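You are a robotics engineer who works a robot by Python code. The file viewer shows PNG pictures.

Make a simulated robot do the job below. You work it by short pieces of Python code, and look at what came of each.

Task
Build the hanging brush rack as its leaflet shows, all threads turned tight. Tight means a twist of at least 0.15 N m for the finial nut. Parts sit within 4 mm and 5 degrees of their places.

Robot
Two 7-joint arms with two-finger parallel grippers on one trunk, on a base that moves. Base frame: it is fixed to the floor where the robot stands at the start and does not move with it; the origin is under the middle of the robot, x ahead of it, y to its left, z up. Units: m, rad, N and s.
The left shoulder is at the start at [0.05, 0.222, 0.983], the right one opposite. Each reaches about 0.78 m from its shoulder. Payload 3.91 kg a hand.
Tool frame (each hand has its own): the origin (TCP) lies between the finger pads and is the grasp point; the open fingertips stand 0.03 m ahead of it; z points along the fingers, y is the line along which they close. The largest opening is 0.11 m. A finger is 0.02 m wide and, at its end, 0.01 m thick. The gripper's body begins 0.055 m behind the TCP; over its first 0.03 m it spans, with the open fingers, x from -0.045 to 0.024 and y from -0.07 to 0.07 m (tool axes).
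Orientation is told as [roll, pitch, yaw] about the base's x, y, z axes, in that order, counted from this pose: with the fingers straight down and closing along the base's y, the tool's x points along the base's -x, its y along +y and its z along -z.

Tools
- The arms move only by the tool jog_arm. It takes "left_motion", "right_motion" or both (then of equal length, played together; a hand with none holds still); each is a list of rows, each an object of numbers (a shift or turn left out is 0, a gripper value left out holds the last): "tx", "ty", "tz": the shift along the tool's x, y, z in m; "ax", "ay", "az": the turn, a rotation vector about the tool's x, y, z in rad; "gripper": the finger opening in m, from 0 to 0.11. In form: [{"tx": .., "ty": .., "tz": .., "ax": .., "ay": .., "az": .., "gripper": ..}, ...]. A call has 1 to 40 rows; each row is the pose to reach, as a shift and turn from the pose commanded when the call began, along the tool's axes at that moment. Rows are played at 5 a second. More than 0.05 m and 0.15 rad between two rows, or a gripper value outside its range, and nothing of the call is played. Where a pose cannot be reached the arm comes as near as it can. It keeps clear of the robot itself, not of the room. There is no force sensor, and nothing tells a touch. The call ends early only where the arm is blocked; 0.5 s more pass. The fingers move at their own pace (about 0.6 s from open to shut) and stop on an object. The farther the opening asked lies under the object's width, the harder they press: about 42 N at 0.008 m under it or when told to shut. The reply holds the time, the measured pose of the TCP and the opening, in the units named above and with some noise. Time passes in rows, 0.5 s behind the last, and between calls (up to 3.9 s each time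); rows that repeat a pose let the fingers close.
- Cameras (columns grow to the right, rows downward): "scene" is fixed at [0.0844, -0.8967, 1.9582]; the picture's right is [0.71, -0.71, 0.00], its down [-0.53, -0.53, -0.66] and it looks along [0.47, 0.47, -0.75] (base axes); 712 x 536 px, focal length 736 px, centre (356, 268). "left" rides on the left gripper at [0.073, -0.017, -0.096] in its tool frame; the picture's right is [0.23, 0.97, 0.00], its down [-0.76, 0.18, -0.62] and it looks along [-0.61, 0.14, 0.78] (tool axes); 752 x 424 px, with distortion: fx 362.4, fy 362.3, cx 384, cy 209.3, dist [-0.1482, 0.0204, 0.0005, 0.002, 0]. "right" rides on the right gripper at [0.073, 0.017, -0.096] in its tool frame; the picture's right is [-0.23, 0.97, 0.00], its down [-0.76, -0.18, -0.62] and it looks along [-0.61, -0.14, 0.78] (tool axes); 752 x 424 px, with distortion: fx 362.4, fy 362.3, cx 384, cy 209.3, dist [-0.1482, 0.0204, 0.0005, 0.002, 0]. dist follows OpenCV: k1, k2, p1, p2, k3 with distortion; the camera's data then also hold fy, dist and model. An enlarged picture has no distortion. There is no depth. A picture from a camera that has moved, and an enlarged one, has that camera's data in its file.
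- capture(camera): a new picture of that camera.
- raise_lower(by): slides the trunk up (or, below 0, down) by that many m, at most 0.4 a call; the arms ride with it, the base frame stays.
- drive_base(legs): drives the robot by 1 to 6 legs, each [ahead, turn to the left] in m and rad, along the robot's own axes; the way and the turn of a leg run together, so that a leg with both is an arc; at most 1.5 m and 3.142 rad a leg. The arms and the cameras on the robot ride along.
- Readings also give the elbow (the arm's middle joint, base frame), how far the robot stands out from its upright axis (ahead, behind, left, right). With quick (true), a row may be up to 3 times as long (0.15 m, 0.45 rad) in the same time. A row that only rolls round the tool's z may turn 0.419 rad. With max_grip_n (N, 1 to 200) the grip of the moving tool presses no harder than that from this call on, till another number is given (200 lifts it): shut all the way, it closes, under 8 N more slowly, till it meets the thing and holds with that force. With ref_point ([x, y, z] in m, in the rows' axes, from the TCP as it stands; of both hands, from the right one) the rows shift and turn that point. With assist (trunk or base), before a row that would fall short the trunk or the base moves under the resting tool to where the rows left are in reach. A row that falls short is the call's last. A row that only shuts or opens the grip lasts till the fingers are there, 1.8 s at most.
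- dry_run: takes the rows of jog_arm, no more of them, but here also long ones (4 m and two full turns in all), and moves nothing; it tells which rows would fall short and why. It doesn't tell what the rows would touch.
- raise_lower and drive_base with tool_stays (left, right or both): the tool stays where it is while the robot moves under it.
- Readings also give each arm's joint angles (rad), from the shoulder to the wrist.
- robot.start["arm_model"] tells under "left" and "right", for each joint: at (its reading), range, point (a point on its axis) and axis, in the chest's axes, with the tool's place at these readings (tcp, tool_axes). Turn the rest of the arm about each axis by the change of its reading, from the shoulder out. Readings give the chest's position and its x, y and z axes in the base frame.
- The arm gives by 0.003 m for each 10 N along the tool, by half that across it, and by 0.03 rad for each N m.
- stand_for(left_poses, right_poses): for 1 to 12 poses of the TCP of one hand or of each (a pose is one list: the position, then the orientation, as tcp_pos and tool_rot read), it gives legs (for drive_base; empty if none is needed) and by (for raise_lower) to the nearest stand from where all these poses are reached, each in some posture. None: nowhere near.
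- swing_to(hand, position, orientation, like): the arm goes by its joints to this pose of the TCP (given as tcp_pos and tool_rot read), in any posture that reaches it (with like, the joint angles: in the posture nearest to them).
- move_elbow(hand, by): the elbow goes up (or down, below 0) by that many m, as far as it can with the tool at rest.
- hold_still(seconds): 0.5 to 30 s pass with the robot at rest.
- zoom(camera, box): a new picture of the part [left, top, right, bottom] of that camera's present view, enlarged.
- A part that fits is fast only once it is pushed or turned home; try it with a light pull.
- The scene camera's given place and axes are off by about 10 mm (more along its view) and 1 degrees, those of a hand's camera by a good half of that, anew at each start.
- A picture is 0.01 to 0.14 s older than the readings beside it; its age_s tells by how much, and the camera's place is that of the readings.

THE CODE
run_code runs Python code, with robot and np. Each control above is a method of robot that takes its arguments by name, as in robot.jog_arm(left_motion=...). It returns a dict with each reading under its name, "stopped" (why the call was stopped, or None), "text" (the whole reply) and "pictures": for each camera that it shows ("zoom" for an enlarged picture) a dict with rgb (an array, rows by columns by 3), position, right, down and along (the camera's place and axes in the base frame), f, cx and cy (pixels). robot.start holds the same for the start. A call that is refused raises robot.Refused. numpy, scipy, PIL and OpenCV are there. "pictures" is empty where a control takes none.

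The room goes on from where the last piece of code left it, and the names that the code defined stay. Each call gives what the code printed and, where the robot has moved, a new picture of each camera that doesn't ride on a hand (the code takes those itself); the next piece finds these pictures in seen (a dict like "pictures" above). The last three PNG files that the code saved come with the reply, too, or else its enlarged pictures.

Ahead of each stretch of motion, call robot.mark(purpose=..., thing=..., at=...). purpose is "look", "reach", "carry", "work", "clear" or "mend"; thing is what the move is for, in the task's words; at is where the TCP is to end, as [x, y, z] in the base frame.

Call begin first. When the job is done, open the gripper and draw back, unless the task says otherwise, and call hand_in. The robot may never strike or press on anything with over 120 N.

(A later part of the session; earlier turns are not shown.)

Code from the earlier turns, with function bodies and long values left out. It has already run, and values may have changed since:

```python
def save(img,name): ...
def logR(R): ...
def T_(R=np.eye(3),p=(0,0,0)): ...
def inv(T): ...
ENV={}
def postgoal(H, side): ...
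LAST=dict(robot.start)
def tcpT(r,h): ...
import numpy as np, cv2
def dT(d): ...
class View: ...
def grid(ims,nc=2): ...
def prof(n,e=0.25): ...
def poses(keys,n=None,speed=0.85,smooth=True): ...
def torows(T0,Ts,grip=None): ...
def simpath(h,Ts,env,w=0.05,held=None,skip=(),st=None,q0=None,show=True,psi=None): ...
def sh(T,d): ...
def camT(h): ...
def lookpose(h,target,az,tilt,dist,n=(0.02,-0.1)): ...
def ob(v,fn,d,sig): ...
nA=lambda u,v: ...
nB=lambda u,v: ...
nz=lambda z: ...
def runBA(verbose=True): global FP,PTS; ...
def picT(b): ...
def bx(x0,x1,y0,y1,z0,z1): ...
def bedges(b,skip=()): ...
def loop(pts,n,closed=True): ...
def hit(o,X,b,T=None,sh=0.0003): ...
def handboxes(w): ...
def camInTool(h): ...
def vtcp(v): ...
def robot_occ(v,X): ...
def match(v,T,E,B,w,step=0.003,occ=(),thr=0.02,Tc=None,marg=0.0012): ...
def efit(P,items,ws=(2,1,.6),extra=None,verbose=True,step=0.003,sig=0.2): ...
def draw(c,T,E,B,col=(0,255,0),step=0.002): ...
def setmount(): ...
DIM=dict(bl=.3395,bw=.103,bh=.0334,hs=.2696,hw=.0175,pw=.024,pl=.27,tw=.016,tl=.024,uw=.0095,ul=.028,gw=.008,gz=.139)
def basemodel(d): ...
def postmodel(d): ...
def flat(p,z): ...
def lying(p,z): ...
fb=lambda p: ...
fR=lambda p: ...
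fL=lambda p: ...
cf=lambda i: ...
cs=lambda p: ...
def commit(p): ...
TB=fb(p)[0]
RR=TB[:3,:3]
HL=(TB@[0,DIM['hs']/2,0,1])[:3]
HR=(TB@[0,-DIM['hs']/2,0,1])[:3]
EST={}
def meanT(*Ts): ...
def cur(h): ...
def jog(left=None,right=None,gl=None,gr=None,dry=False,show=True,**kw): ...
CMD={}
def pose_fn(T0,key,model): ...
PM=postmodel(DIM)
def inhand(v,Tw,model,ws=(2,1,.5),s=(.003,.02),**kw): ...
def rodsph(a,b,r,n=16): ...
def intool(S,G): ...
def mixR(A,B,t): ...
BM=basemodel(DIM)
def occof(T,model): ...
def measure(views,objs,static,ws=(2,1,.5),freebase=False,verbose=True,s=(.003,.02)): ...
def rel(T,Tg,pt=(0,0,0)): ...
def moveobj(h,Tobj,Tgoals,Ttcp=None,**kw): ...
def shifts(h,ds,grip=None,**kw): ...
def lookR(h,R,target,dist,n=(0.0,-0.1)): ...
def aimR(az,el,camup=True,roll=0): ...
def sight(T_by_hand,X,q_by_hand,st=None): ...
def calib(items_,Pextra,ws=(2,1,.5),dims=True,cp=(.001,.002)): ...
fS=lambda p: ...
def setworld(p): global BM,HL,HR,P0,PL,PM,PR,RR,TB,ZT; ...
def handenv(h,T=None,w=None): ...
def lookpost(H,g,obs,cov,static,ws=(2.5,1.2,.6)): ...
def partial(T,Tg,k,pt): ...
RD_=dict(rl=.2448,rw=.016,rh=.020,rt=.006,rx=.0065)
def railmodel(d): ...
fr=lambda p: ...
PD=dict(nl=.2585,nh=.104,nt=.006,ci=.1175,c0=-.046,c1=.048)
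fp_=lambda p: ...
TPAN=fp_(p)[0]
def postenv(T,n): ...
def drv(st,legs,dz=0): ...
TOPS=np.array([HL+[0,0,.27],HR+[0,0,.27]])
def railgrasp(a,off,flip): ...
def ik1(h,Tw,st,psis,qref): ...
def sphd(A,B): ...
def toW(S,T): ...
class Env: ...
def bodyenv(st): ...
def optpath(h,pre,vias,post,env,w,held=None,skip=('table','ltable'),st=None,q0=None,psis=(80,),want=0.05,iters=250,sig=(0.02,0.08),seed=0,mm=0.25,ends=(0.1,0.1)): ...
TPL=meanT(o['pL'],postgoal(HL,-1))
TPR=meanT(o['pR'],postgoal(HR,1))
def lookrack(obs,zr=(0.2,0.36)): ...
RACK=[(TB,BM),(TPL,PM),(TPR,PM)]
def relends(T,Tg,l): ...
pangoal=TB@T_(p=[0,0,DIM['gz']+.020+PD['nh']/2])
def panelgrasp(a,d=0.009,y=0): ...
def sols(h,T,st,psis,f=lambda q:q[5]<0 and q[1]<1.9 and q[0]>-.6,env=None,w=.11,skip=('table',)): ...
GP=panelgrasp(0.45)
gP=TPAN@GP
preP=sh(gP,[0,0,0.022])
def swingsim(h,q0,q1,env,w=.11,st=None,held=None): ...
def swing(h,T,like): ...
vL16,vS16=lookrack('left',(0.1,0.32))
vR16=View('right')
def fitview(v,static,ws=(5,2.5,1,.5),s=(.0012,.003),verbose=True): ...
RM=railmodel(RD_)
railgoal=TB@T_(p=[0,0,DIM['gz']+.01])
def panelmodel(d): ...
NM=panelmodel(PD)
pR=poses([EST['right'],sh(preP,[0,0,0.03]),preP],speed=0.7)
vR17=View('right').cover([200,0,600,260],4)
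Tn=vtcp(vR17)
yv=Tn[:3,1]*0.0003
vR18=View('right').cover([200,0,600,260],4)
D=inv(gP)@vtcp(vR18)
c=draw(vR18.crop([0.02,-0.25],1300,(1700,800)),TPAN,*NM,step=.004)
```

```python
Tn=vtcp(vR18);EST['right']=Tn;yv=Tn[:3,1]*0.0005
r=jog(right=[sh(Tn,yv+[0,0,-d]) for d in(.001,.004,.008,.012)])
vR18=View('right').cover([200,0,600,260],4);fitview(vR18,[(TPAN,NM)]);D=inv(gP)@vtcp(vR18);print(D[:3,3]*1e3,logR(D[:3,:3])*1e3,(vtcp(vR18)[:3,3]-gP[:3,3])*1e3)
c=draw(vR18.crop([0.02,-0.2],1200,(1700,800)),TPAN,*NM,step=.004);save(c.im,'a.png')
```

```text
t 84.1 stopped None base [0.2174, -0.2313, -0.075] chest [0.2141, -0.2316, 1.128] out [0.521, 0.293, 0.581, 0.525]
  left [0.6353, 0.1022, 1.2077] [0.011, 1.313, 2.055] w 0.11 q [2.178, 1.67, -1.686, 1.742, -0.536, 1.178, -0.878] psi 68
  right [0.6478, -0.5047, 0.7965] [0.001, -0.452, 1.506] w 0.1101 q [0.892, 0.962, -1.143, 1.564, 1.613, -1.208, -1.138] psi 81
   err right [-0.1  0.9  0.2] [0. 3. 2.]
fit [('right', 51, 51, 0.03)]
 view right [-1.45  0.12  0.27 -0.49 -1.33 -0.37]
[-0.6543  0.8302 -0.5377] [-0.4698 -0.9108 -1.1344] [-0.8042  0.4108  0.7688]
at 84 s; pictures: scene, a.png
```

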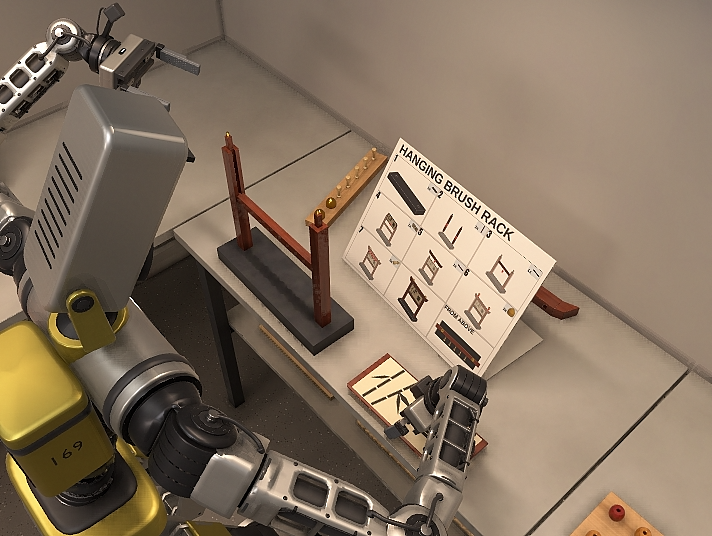

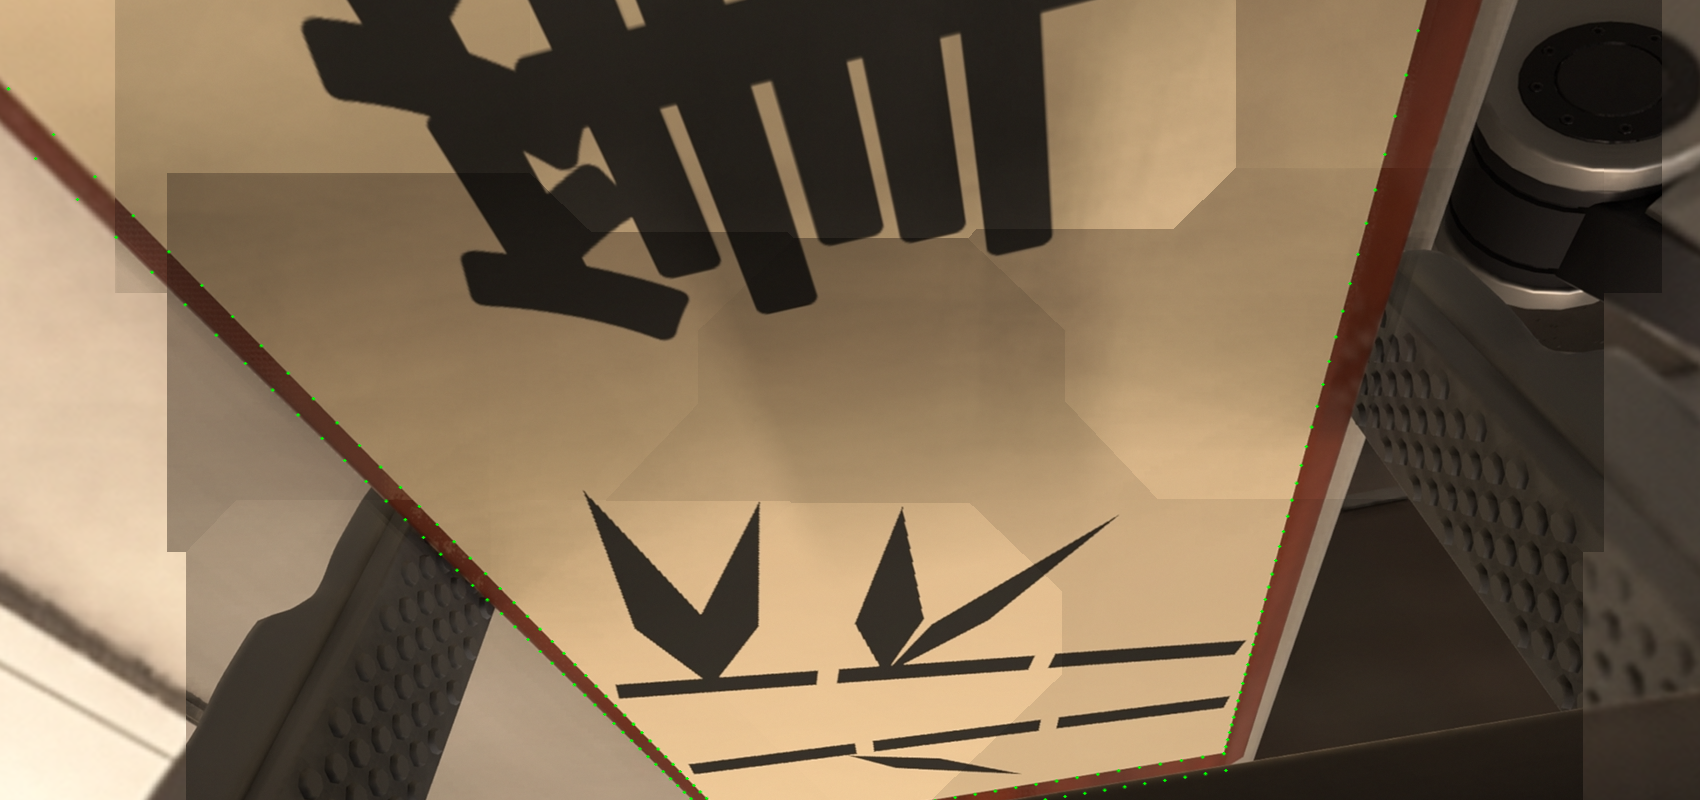

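```python
r=jog(right=[cur('right')]*2,gr=[0.104,0.0])
vR19=View('right').cover([200,0,600,260],4);Tn=inhand(vR19,vtcp(vR19)@inv(inv(TPAN)@vtcp(vR18)),NM,(2,1,.5));GPm=inv(Tn)@vtcp(vR19);print(GPm,GP)
NS=np.array([[0,y,z,.006] for y in np.linspace(-.126,.126,12) for z in np.linspace(-.05,.05,5)])
E2={k:v for k,v in ENV.items() if k!='panel'};E2.update(handenv('left'))
g0=cur('right');g1=sh(pangoal,[0,0,.156])@GPm;print(g1[:3,3])
keys=[g0,sh(g0,[0,0,0.07]),T_(mixR(g0,g1,0.4),[0.665,-0.49,1.03]),T_(mixR(g0,g1,0.85),[0.67,-0.40,1.18]),T_(g1[:3,:3],[0.662,-0.18,1.19]),g1]
pR=poses(keys);o=simpath('right',pR,E2,0.108,held=intool(NS,GPm),skip=('table',));print([x[3][:2] for x in o]);print(jog(right=pR+[sh(g1,[0,0,-.14])],dry=True))
```

```text
t 85.2 stopped None base [0.2174, -0.2313, -0.075] chest [0.2141, -0.2316, 1.128] out [0.519, 0.293, 0.581, 0.525]
  left [0.6353, 0.1022, 1.2077] [0.011, 1.313, 2.055] w 0.11 q [2.178, 1.67, -1.686, 1.742, -0.536, 1.178, -0.878] psi 68
  right [0.6476, -0.5047, 0.7966] [0.003, -0.452, 1.497] w 0.107 q [0.89, 0.963, -1.143, 1.566, 1.611, -1.204, -1.129] psi 81
   err right [-0.2  0.   0.1] [ 0.  2. -8.]
fit [('right', 51, 51, 0.02)]
shift [-0.2273 -0.0016 -0.7501 -2.2208  3.2628 -0.2602] sd [ 0.2719  3.      0.542   1.9312 18.7339  2.8002]
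[[ 0.436   0.0033  0.8999 -0.0194]
 [-0.8999  0.001   0.436  -0.0088]
 [ 0.0006 -1.      0.0034 -0.0002]
 [ 0.      0.      0.      1.    ]] [[ 0.435   0.      0.9004 -0.0189]
 [-0.9004  0.      0.435  -0.0091]
 [-0.     -1.      0.      0.    ]
 [ 0.      0.      0.      1.    ]]
[ 0.6614 -0.1078  1.1641]
  right 0 [ 0.648 -0.505  0.806] [ 0.92  0.96 -1.15  1.57  1.62 -1.22 -1.12] psi81 m0.79 (0.0608, 'leaf', 39) (0.0704, 'leaf', 24)
  right 3 [ 0.648 -0.505  0.873] [ 1.01  1.01 -1.09  1.66  1.67 -1.35 -1.03] psi78 m0.66 (0.0934, 'leaf', 39) (0.1021, 'leaf', 24)
  right 6 [ 0.657 -0.499  0.966] [ 1.09  1.12 -0.97  1.9   1.59 -1.27 -0.94] psi75 m0.61 (0.139, 'leaf', 39) (0.1117, 'pR', 57)
  right 9 [ 0.665 -0.488  1.04 ] [ 1.15  1.21 -0.92  2.1   1.43 -1.09 -0.87] psi75 m0.41 (0.1849, 'leaf', 39) (0.1004, 'pR', 56)
  right 12 [ 0.669 -0.456  1.127] [ 1.2   1.16 -0.8   2.25  1.15 -1.05 -0.73] psi71 m0.27 (0.1911, 'pR', 33) (0.069, 'pR', 55)
  right 15 [ 0.67  -0.378  1.183] [ 1.24  0.87 -0.83  2.35  0.63 -1.18 -0.55] psi66 m0.16 (0.1222, 'pRt', 33) (0.0261, 'pRt', 55)
  right 16 [ 0.668 -0.337  1.186] [ 1.26  0.71 -0.91  2.36  0.45 -1.27 -0.5 ] psi66 m0.16 (0.0833, 'pRt', 33) (0.0285, 'pRt', 50)
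  right 18 [ 0.664 -0.256  1.189] [ 1.32  0.41 -1.07  2.28  0.18 -1.42 -0.44] psi68 m0.24 (0.0195, 'pRt', 33) (0.0303, 'pRt', 30)
  right 19 [ 0.663 -0.215  1.19 ] [ 1.35  0.28 -1.15  2.2   0.09 -1.46 -0.42] psi69 m0.32 (0.0187, 'pRt', 30) (0.0307, 'pRt', 20)
  right 21 [ 0.662 -0.151  1.184] [ 1.38  0.07 -1.23  2.04 -0.   -1.5  -0.37] psi71 m0.47 (0.0633, 'pRt', 30) (0.0253, 'pRt', 10)
  right 24 [ 0.661 -0.108  1.164] [ 1.36 -0.06 -1.3   1.91 -0.09 -1.5  -0.33] psi71 m0.34 (0.0612, 'pRt', 18) (0.0051, 'pRt', 0)
[(0.0704, 'leaf'), (0.0765, 'leaf'), (0.0877, 'leaf'), (0.1021, 'leaf'), (0.1168, 'pR'), (0.1144, 'pR'), (0.1117, 'pR'), (0.1088, 'pR'), (0.1052, 'pR'), (0.1004, 'pR'), (0.0926, 'pR'), (0.0819, 'pR'), (0.069, 'pR'), (0.0594, 'pRt'), (0.0414, 'pRt'), (0.0261, 'pRt'), (0.0285, 'pRt'), (0.0295, 'pRt'), (0.0303, 'pRt'), (0.0307, 'pRt'), (0.0307, 'pRt'), (0.0253, 'pRt'), (0.0161, 'pRt'), (0.0088, 'pRt'), (0.0051, 'pRt')]
every row is in reach
at 85 s; pictures: scene, 673_zoom.png, 674_zoom.png, 675_zoom.png
```

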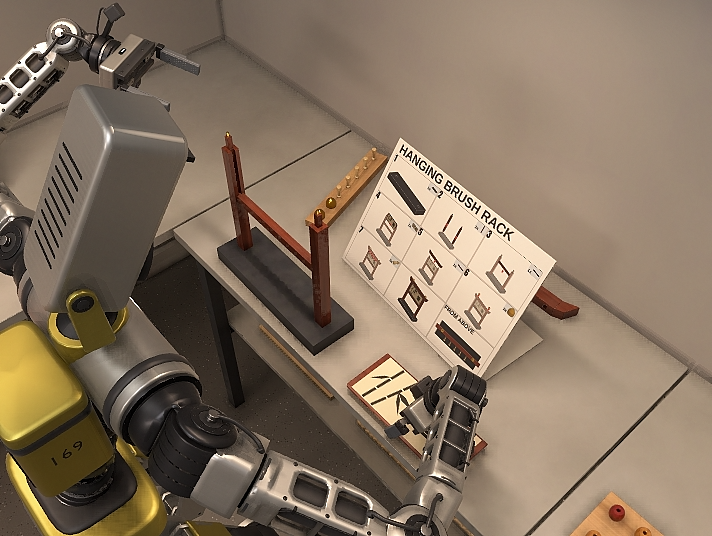

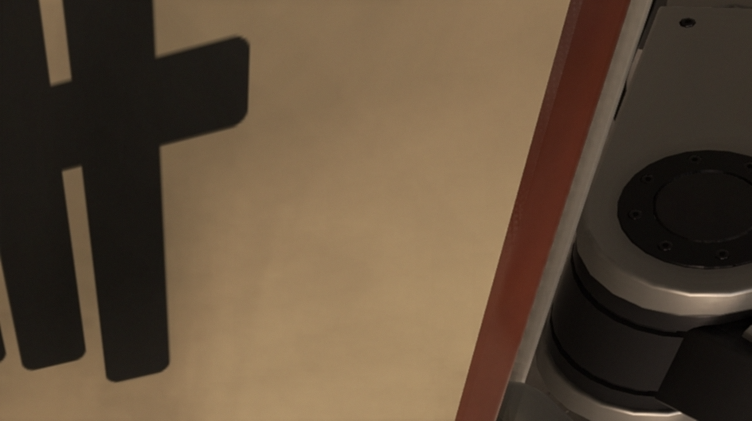

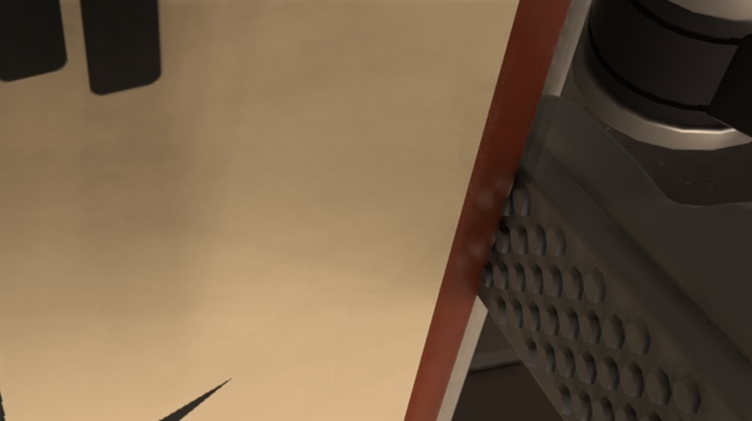

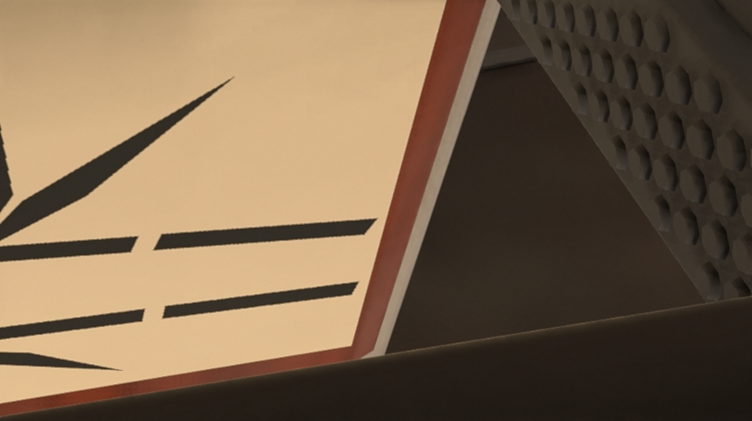

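```python
g1=sh(pangoal,[0,0,.158])@GPm
keys=[g0,sh(g0,[0,0,0.07]),T_(mixR(g0,g1,0.4),[0.67,-0.49,1.04]),T_(mixR(g0,g1,0.85),[0.675,-0.40,1.19]),T_(g1[:3,:3],[0.662,-0.18,1.20]),g1]
pR=poses(keys,speed=0.8);d=jog(right=pR,dry=True);print(d)
robot.mark(purpose="carry",thing="panel",at=(sh(pangoal,[0,0,.014])@GPm)[:3,3].round(3).tolist())
if d.startswith('every'):r=jog(right=pR)
RACK=[(TB,BM),(TPL,PM),(TPR,PM),(railgoal,RM)]
def lookpanel(T,zr):
    a,b=lookrack('left',zr);c=View('right').cover([200,0,600,260],4)
    save(np.vstack([a.base['rgb'],c.base['rgb']]),'a.png');return a,b,c
Tn=tcpT(LAST,'right')@inv(GPm);vL20,vS20,vR20=lookpanel(Tn,(0.15,0.43))
def fitview(v,static,ws=(5,2.5,1,.5),s=(.0012,.003),verbose=True,occ=[]):
    items=[(v,(lambda p,T=T,m=m:(T,*m)),lambda p:v.T(None,p['v']),occ+sum([occof(T2,m2) for j,(T2,m2) in enumerate(static) if j!=i],[])) for i,(T,m) in enumerate(static)]
    d0=v.d.copy();p,sd,M=efit({'v':(d0,[s[0]]*3+[s[1]]*3)},items,ws,verbose=verbose);v.d=p['v'];print(' view',v.cam,(v.d*1e3).round(2))
vL20.d=vL16.d.copy();fitview(vL20,RACK,(3,1.5,.6),occ=occof(Tn,NM))
save(grid([draw(draw(v.at(X+[0,0,.04],0.15,(800,700)),Tn,*NM),T,*PM,col=(0,255,255)) for v in(vL20,vS20) for X,T in zip(TOPS,(TPL,TPR))]),'b.png')
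```

```text
every row is in reach
t 90.8 stopped None base [0.2174, -0.2313, -0.075] chest [0.2142, -0.2316, 1.1281] out [0.466, 0.293, 0.581, 0.293]
  left [0.6354, 0.1023, 1.2075] [0.01, 1.312, 2.057] w 0.11 q [2.169, 1.67, -1.679, 1.742, -0.536, 1.178, -0.878] psi 68
  right [0.6591, -0.1088, 1.1657] [-1.577, -0.003, 1.93] w 0.107 q [1.412, -0.044, -1.333, 1.927, -0.058, -1.511, -0.281] psi 74
   err right [-2.3 -1.  -0.4] [ 4. -1.  1.]
fit [('left', 40, 40, 0.12), ('left', 60, 60, 0.13), ('left', 156, 156, 0.1), ('left', 84, 84, 0.18)]
 view left [ 3.43  1.27  2.49  0.98  0.22 -0.74]
at 91 s; pictures: scene, a.png, b.png
```

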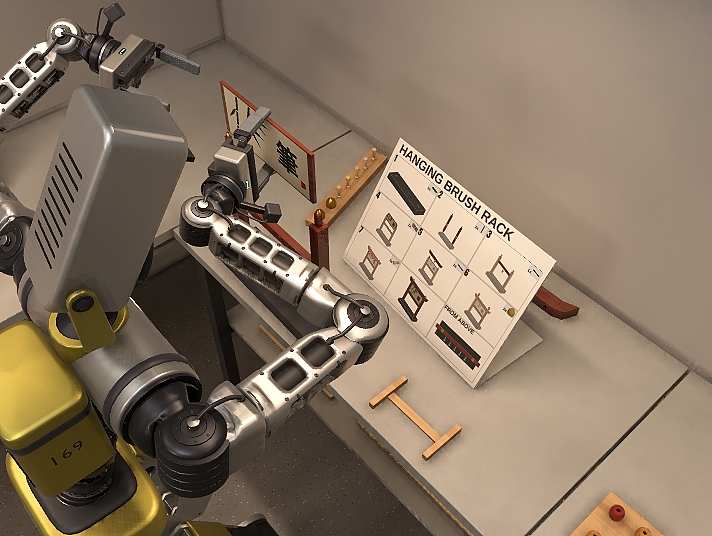

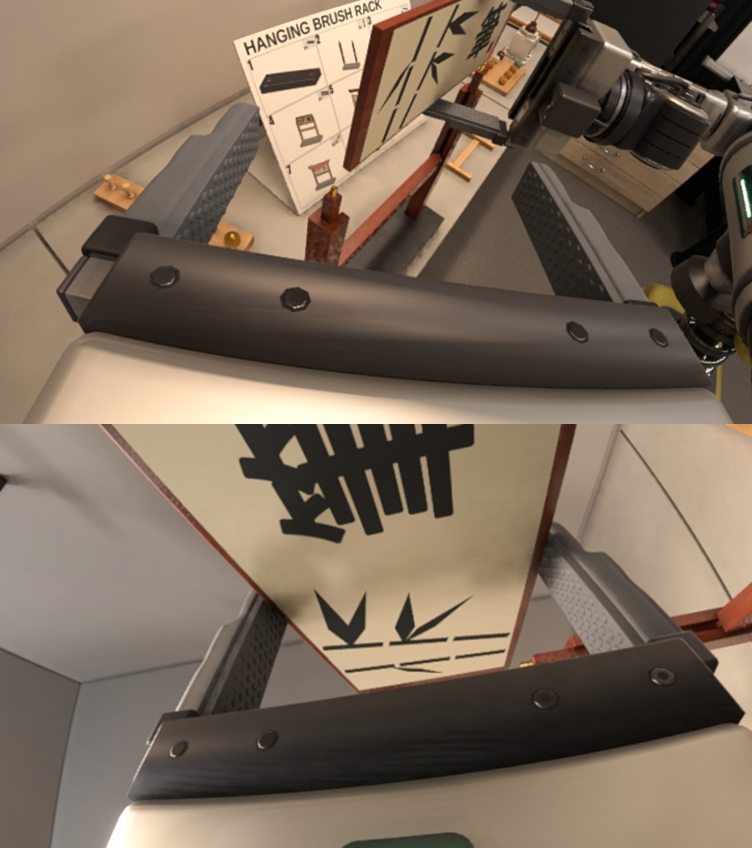

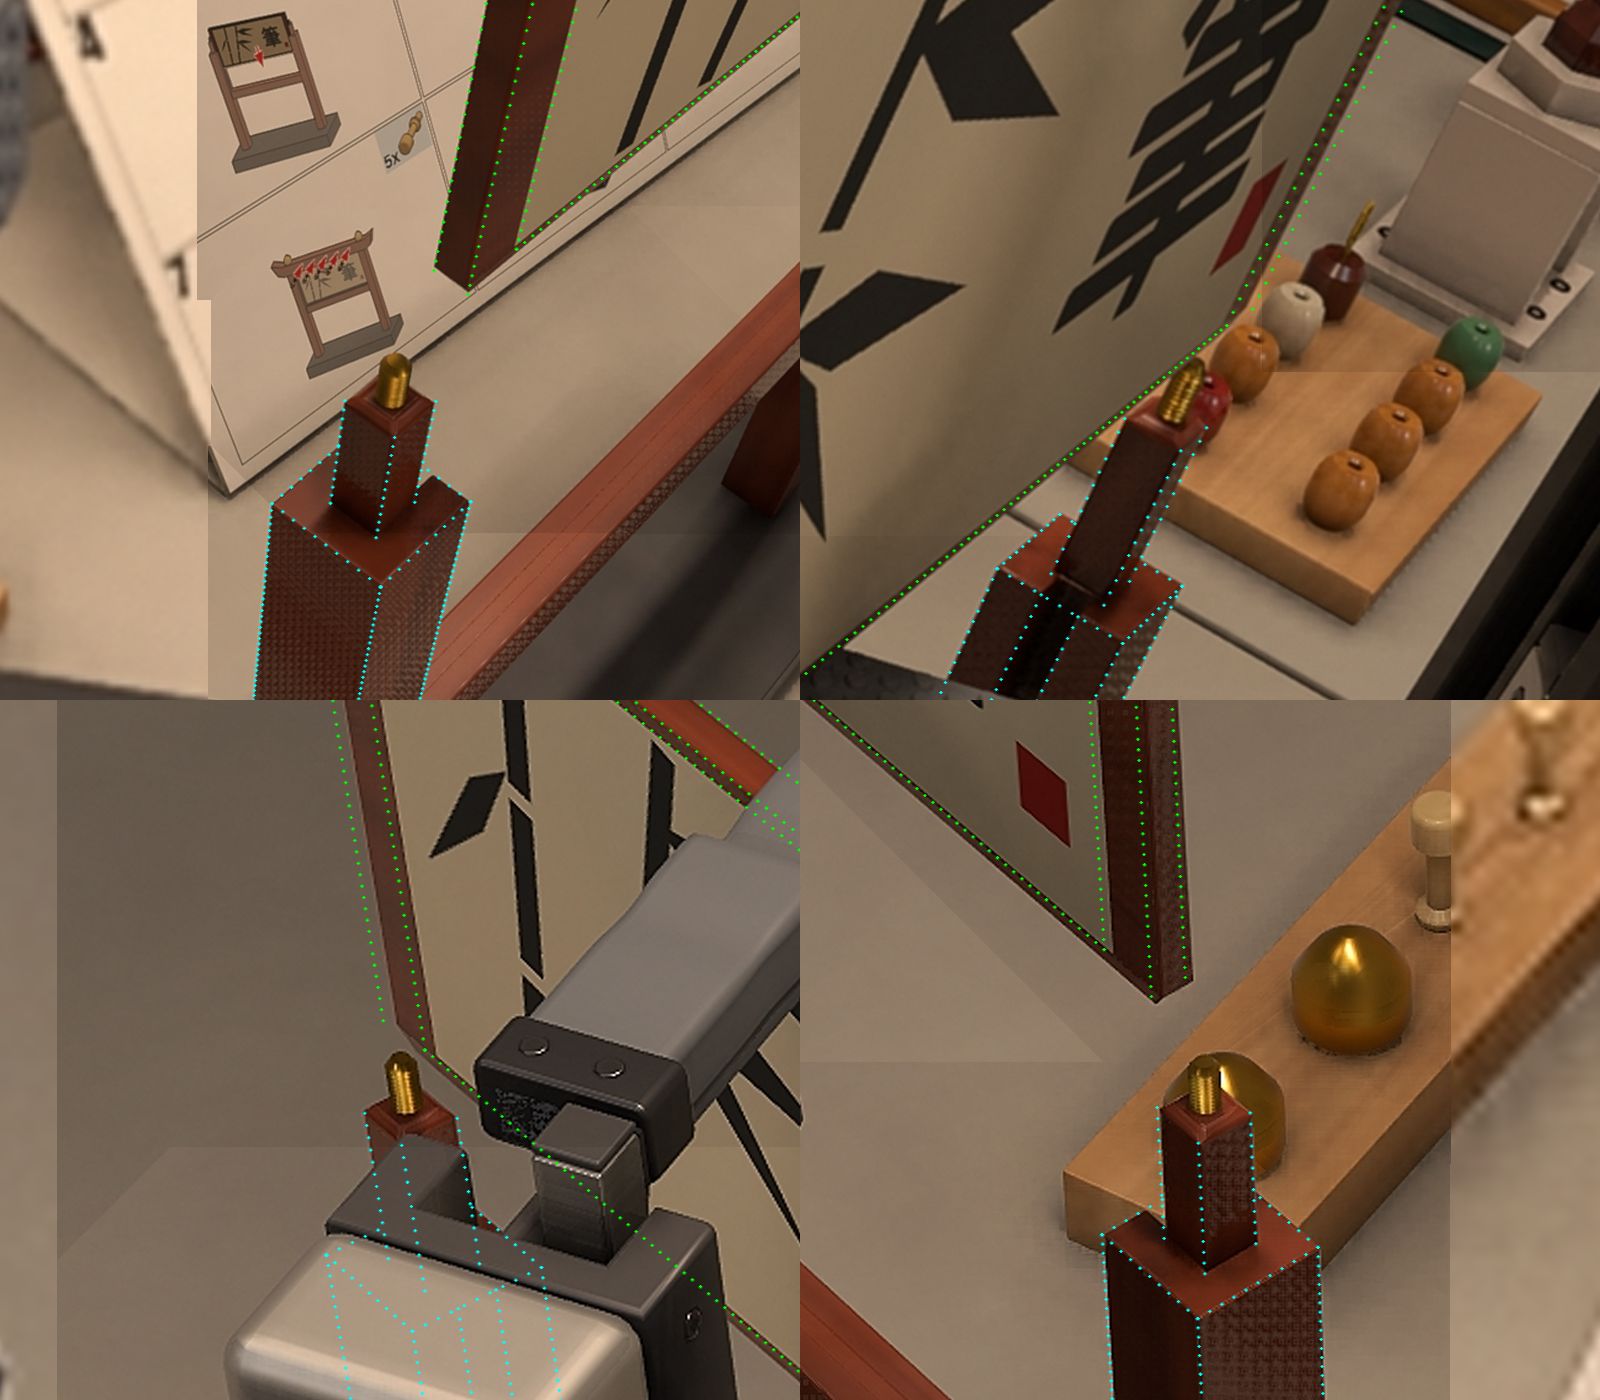

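```python
def measure(views,objs,static,ws=(2,1,.5),verbose=True,s=(.003,.02)):
    P={k:(np.zeros(6),[s[0]]*3+[s[1]]*3) for k in objs};items=[]
    al=[(k,T,m) for k,(T,m) in objs.items()]+[(None,T,m) for T,m in static]
    fns=[(pose_fn(T,k,m) if k else (lambda p,T=T,m=m:(T,*m))) for k,T,m in al]
    for i,v in enumerate(views):
        if v.cam!='scene':P['v%d'%i]=(v.d.copy(),[.001]*3+[.002]*3);cfn=(lambda p,i=i,v=v:v.T(None,p['v%d'%i]))
        else:cfn=None
        for j,f in enumerate(fns):items.append((v,f,cfn,sum([occof(T,m) for jj,(k,T,m) in enumerate(al) if jj!=j],[])))
    p,sd,M=efit(P,items,ws,verbose=verbose)
    for i,v in enumerate(views):
        if v.cam!='scene':
            v.d=p['v%d'%i]
            if verbose:print(' view',v.cam,(v.d*1e3).round(2))
    if verbose:
        for k in objs:print(' ',k,'shift',(p[k]*1e3).round(2),'sd',(sd[k]*1e3).round(2))
    return {k:objs[k][0]@dT(p[k]) for k in objs}
def relc(T):
    for s in(1,-1):rel(T,pangoal,(0,s*.129,-.054))
Tn=measure([vL20,vS20],{'panel':(sh(Tn,[0,-.0015,0]),NM)},RACK,(2.5,1.2,.6))['panel'];relc(Tn)
upn=DIM['pl']-DIM['gz']-.020;print(upn)
g=partial(Tn,sh(pangoal,[0,0,upn+.004]),0.8,(0,0,-.054));mid=sh(g,[0,0,.032])
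r=moveobj('right',Tn,poses([Tn,mid],3)+poses([mid,g],4))
vL21,vS21,vR21=lookpanel(Tn,(0.15,0.40));vL21.d=vL20.d.copy()
Tn=measure([vL21,vS21],{'panel':(g,NM)},RACK,(2.5,1.2,.6))['panel'];relc(Tn)
save(grid([draw(draw(v.at(X+[0,0,.02],0.1,(800,600)),Tn,*NM),T,*PM,col=(0,255,255)) for v in(vL21,vS21) for X,T in zip(TOPS,(TPL,TPR))]),'b.png')
```

```text
fit [('left', 194, 194, 0.04), ('left', 41, 41, 0.12), ('left', 60, 60, 0.13), ('left', 156, 156, 0.1), ('left', 84, 84, 0.15), ('scene', 250, 250, 0.11), ('scene', 0, 0, None), ('scene', 1, 1, 0.0), ('scene', 85, 85, 0.28), ('scene', 31, 31, 0.21)]
 view left [ 3.54  1.19  1.77  0.94 -0.06 -0.45]
  panel shift [ 0.62  0.31 -0.87 -2.01 -5.77 -1.37] sd [0.08 0.13 0.15 1.04 0.98 0.46]
  offset in rack axes mm [ -1.09  -2.29 157.11] rot mrad [ 2.4 -6.7 -0.3]
  offset in rack axes mm [ -1.16  -2.29 156.48] rot mrad [ 2.4 -6.7 -0.3]
0.10961173132262571
t 92.6 stopped None base [0.2174, -0.2313, -0.075] chest [0.2142, -0.2316, 1.1281] out [0.468, 0.293, 0.581, 0.293]
  left [0.6354, 0.1022, 1.2076] [0.011, 1.313, 2.055] w 0.11 q [2.169, 1.67, -1.679, 1.742, -0.536, 1.178, -0.878] psi 68
  right [0.6629, -0.1071, 1.123] [-1.566, -0.001, 1.93] w 0.107 q [1.335, -0.026, -1.417, 1.923, -0.147, -1.484, -0.23] psi 74
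   err right [ 2.2 -0.5  0.4] [-4.  4. -0.]
fit [('left', 210, 211, 0.08), ('left', 40, 40, 0.15), ('left', 60, 60, 0.12), ('left', 131, 131, 0.08), ('left', 69, 69, 0.11), ('scene', 237, 237, 0.09), ('scene', 7, 7, 0.04), ('scene', 36, 37, 0.18), ('scene', 95, 95, 0.23), ('scene', 28, 28, 0.37)]
 view left [ 3.62  1.15  1.54  1.11 -0.38 -0.48]
  panel shift [ 0.28 -0.42  0.28 -5.17  2.47  0.79] sd [0.07 0.12 0.14 0.92 0.97 0.42]
  offset in rack axes mm [  0.05  -0.71 113.29] rot mrad [-4.7  1.1  0.7]
  offset in rack axes mm [  0.24  -0.7  114.5 ] rot mrad [-4.7  1.1  0.7]
at 93 s; pictures: scene, a.png, b.png
```

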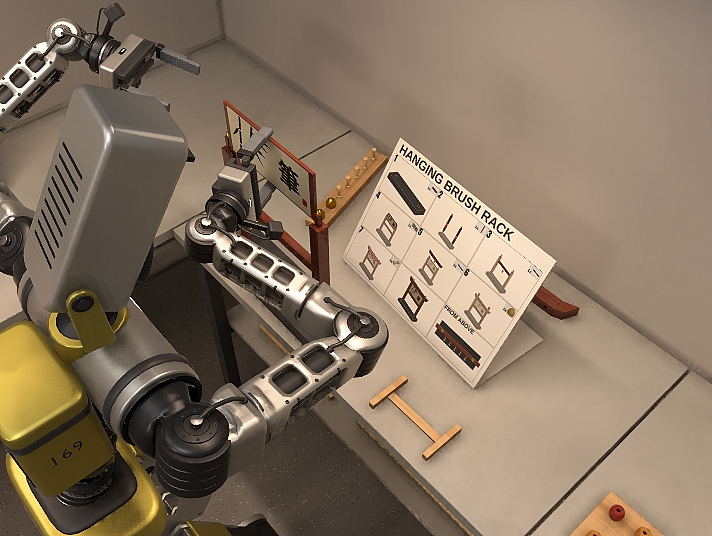

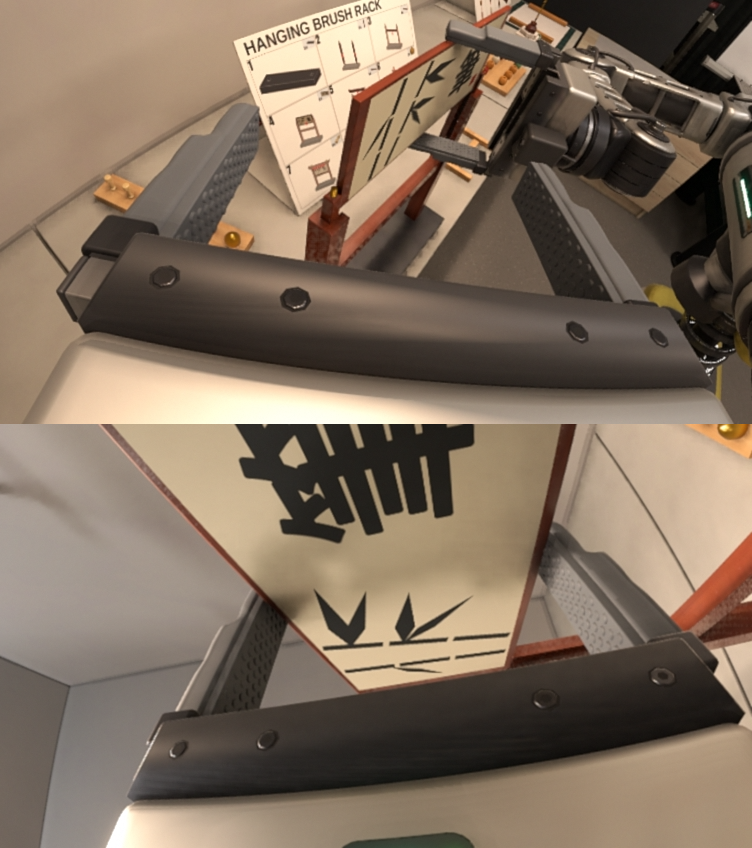

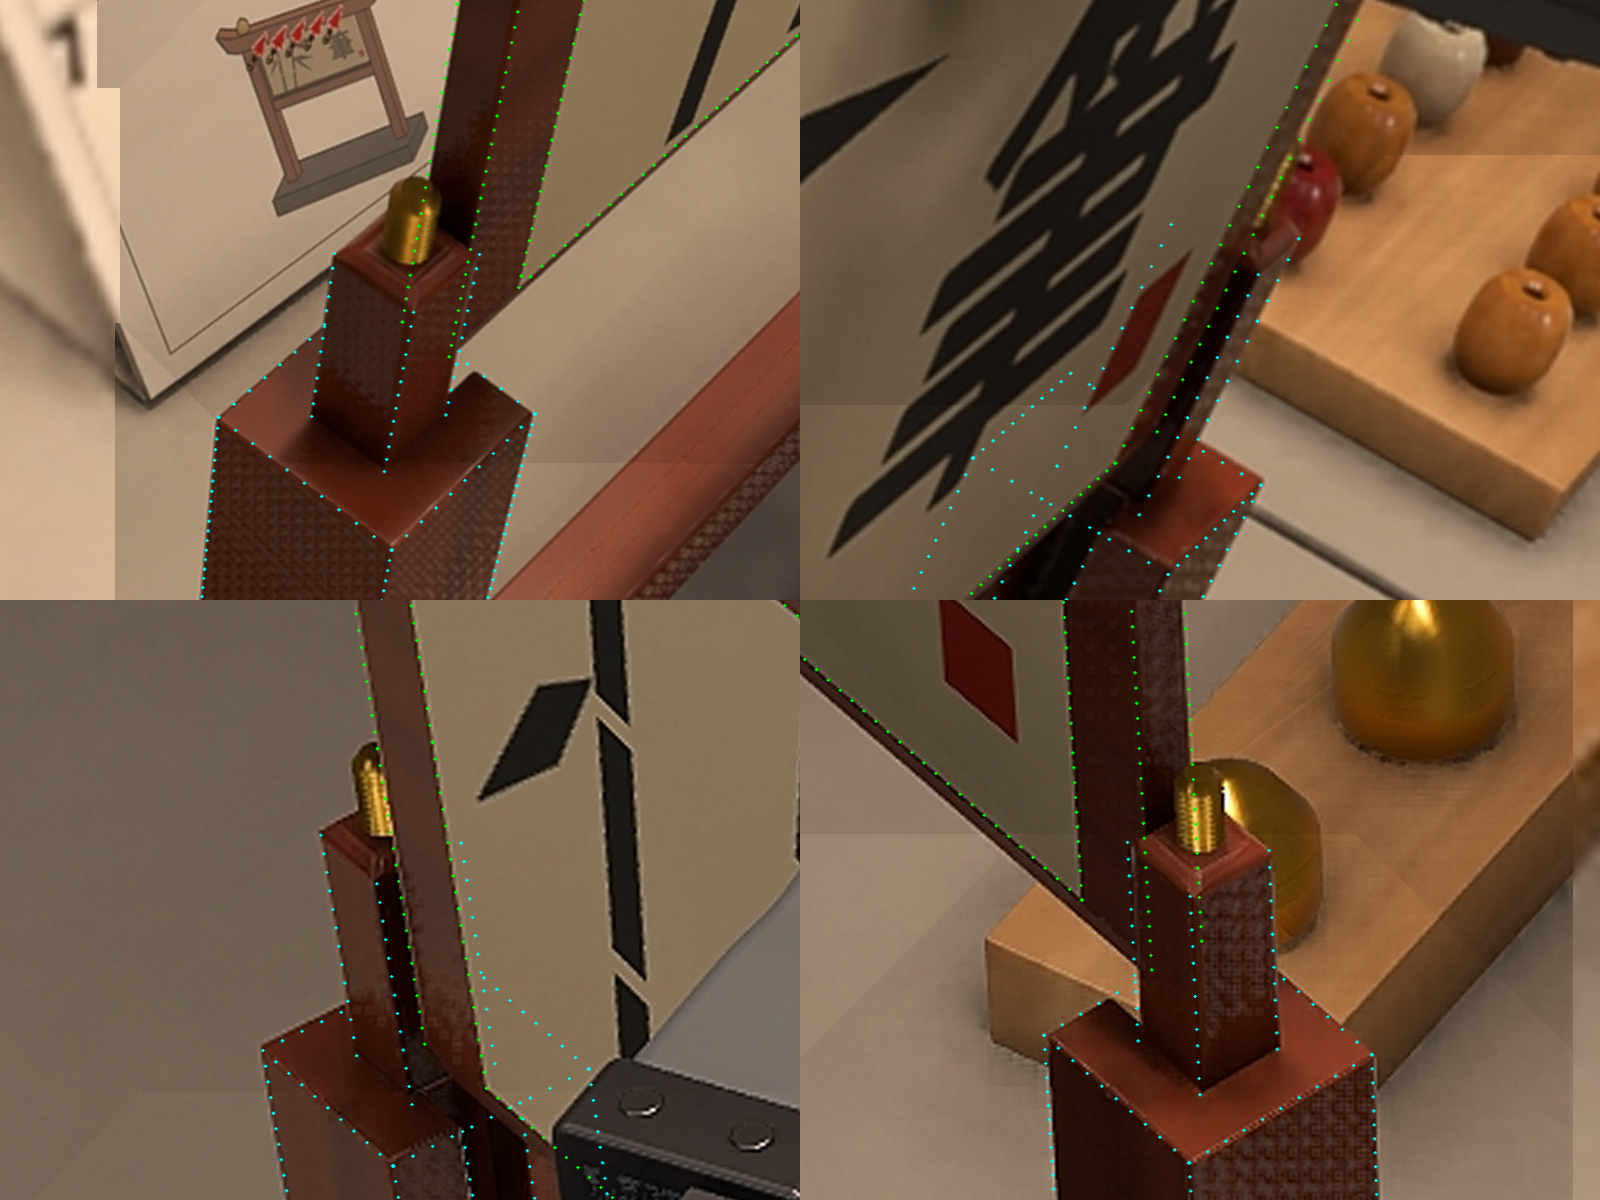

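```python
g=partial(Tn,sh(pangoal,RR@[0,-.0003,0]+[0,0,.0955]),0.5,(0,0,-.054))
r=moveobj('right',Tn,poses([Tn,g],5))
vL21,vS21,vR21=lookpanel(Tn,(0.15,0.38));vL21.d=vL20.d.copy()
Tn=measure([vL21,vS21],{'panel':(g,NM)},RACK,(2.5,1.2,.6))['panel'];relc(Tn)
save(grid([draw(draw(vS21.at(X+[0,0,.01],0.1,(800,600)),Tn,*NM),T,*PM,col=(0,255,255)) for X,T in zip(TOPS,(TPL,TPR))]),'b.png')
```

```text
t 93.9 stopped None base [0.2174, -0.2313, -0.075] chest [0.2142, -0.2316, 1.1281] out [0.468, 0.293, 0.581, 0.293]
  left [0.6354, 0.1022, 1.2076] [0.011, 1.313, 2.055] w 0.11 q [2.169, 1.67, -1.679, 1.742, -0.536, 1.178, -0.878] psi 68
  right [0.6629, -0.1072, 1.1046] [-1.566, -0.001, 1.93] w 0.107 q [1.302, -0.019, -1.454, 1.92, -0.192, -1.471, -0.206] psi 73
   err right [ 0.2 -0.4  0. ] [-2.  1.  0.]
fit [('left', 199, 200, 0.11), ('left', 40, 40, 0.15), ('left', 60, 60, 0.11), ('left', 133, 135, 0.1), ('left', 58, 58, 0.09), ('scene', 224, 224, 0.1), ('scene', 9, 9, 0.02), ('scene', 47, 47, 0.25), ('scene', 100, 100, 0.21), ('scene', 27, 27, 0.34)]
 view left [ 3.78  1.01  1.5   1.   -0.53  0.23]
  panel shift [ 0.15  0.05  0.55 -2.14  0.38  0.45] sd [0.07 0.12 0.15 0.99 1.07 0.42]
  offset in rack axes mm [ 0.02 -0.36 95.48] rot mrad [-4.5  0.9  0.8]
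  offset in rack axes mm [ 0.23 -0.36 96.63] rot mrad [-4.5  0.9  0.8]
at 94 s; pictures: scene, a.png, b.png
```

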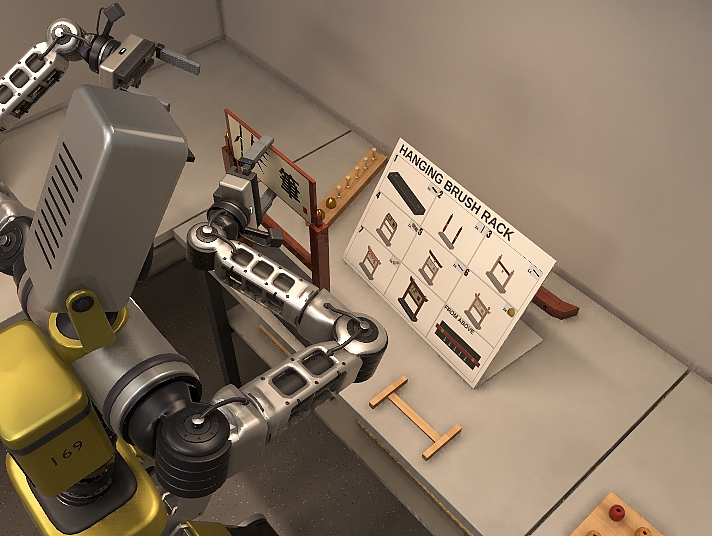

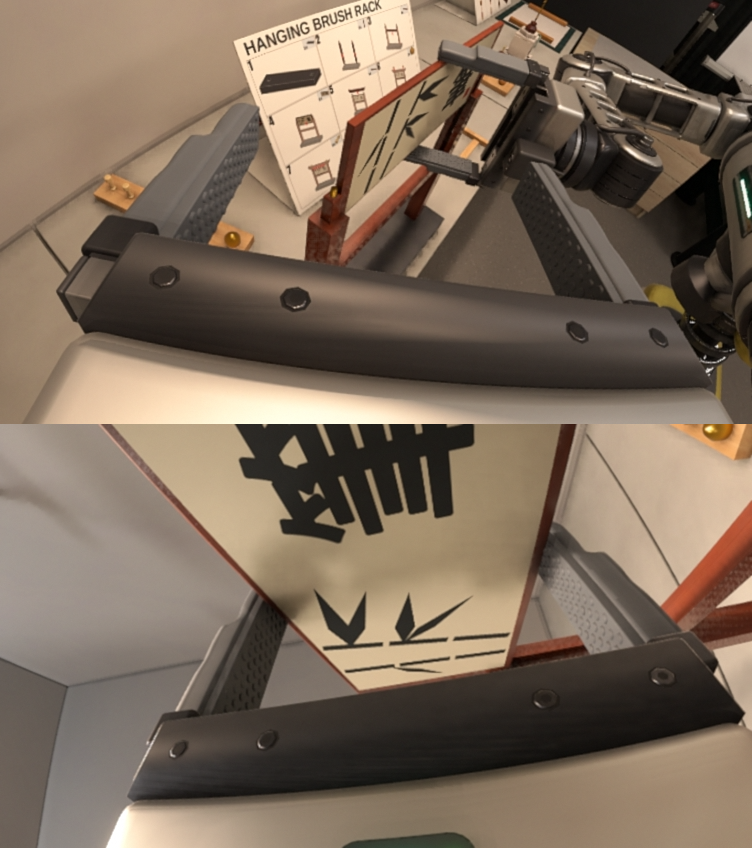

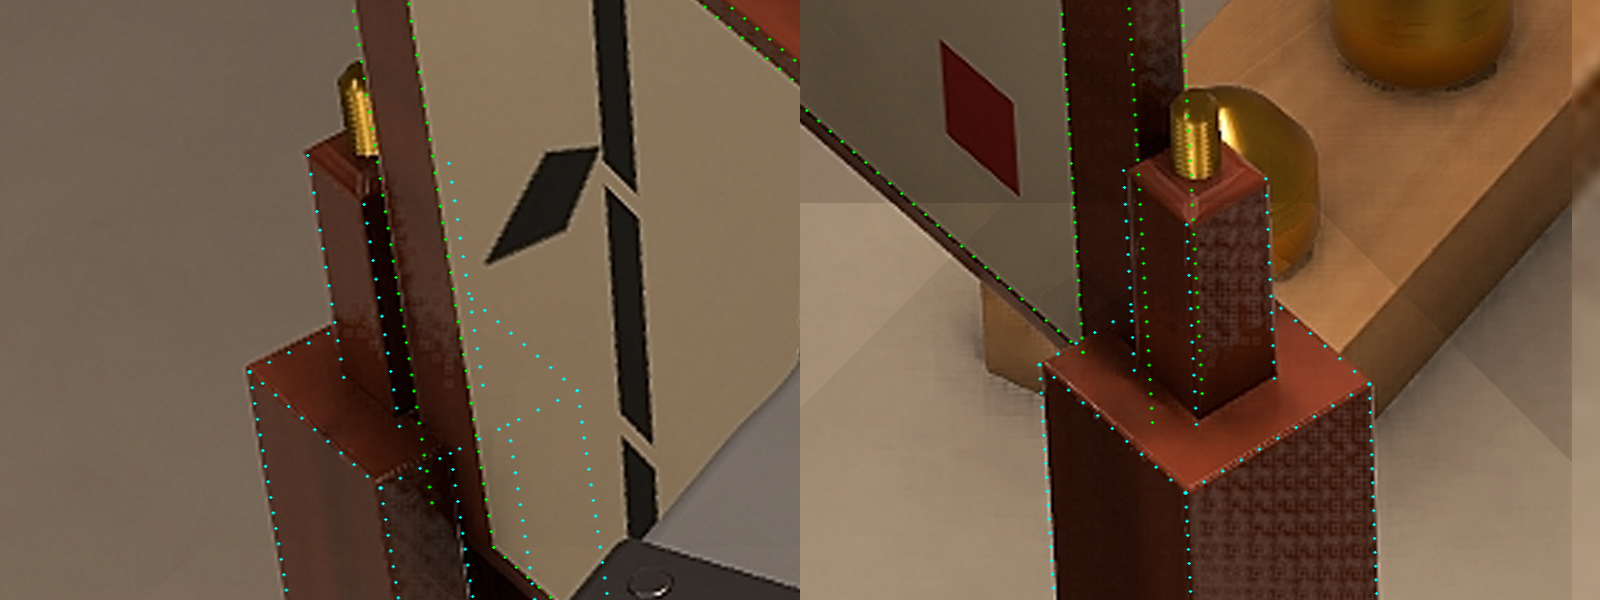

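```python
g=partial(Tn,sh(pangoal,RR@[0,-.0002,0]+[0,0,.0155]),0.6,(0,0,0))
r=moveobj('right',Tn,poses([Tn,g],speed=0.35))
e=np.linalg.norm(tcpT(LAST,'right')[:3,3]-CMD['right'][:3,3]);print(e)
if e<0.0035:
    robot.mark(purpose="clear",thing="panel",at=(CMD['right']@[0,0,-0.07,1])[:3].round(3).tolist())
    g0=cur('right');r=jog(right=[g0]+[g0@T_(p=[0,0,-d]) for d in(.003,.008,.014,.022,.036,.055,.07)],gr=0.11)
vL22,vS22,vR22=lookpanel(Tn,(0.12,0.32));vL22.d=vL20.d.copy()
o=measure([vL22,vS22],{'panel':(pangoal,NM),'pL':(TPL,PM),'pR':(TPR,PM)},[(TB,BM),(railgoal,RM)],(2.5,1.2,.6));relc(o['panel']);rel(o['pL'],postgoal(HL,-1),(0,0,.27));rel(o['pR'],postgoal(HR,1),(0,0,.27))
save(grid([draw(v.at(pangoal[:3,3]+[0,0,.03],0.3,(900,800)),o['panel'],*NM,step=.005) for v in(vL22,vS22)]),'b.png')
```

```text
t 95.6 stopped None base [0.2174, -0.2313, -0.075] chest [0.2155, -0.2322, 1.1229] out [0.468, 0.293, 0.581, 0.293]
  left [0.6354, 0.1022, 1.2076] [0.011, 1.313, 2.055] w 0.11 q [2.173, 1.663, -1.672, 1.737, -0.538, 1.183, -0.869] psi 68
  right [0.663, -0.1043, 1.0225] [-1.566, -0.001, 1.929] w 0.107 q [1.185, 0.002, -1.609, 1.859, -0.367, -1.419, -0.075] psi 73
   err right [ 0.3  3.  -1.5] [-3.  1. -1.]
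0.003332548989789206
t 97.7 stopped None base [0.2174, -0.2313, -0.075] chest [0.2163, -0.2324, 1.1245] out [0.466, 0.293, 0.581, 0.293]
  left [0.6354, 0.1022, 1.2076] [0.011, 1.313, 2.055] w 0.11 q [2.173, 1.665, -1.674, 1.737, -0.538, 1.182, -0.871] psi 68
  right [0.5974, -0.1295, 1.0238] [-1.569, -0.006, 1.929] w 0.11 q [1.141, 0.031, -1.67, 2.098, -0.433, -1.63, -0.115] psi 72
   err right [-0.  -0.7  1. ] [ 6. -1. -0.]
fit [('left', 143, 143, 0.12), ('left', 60, 60, 0.09), ('left', 141, 162, 0.07), ('left', 25, 25, 0.2), ('left', 55, 56, 0.21), ('scene', 139, 139, 0.07), ('scene', 116, 120, 0.1), ('scene', 112, 112, 0.1), ('scene', 24, 24, 0.03), ('scene', 39, 53, 0.38)]
 view left [ 3.99  1.03  1.06  0.72 -0.17 -0.88]
  panel shift [-0.39 -2.05  0.22 -1.87  0.87 -0.49] sd [0.12 0.39 0.26 2.54 1.1  1.25]
  pL shift [-0.07 -0.02  0.43  0.73 -1.82 -6.1 ] sd [0.74 0.44 0.33 1.62 2.66 6.61]
  pR shift [-0.43  0.27  0.46  0.94 -6.62 -2.93] sd [0.28 0.16 0.25 0.84 1.43 4.3 ]
  offset in rack axes mm [-0.37 -2.15 -0.02] rot mrad [-1.9  0.9 -0.5]
  offset in rack axes mm [-0.5  -2.15  0.46] rot mrad [-1.9  0.9 -0.5]
  offset in rack axes mm [-0.15  0.65  0.49] rot mrad [-1.4 -0.5 -6. ]
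  offset in rack axes mm [-0.09 -2.37  0.61] rot mrad [7.6 0.8 1.6]
at 98 s; pictures: scene, a.png, b.png
```

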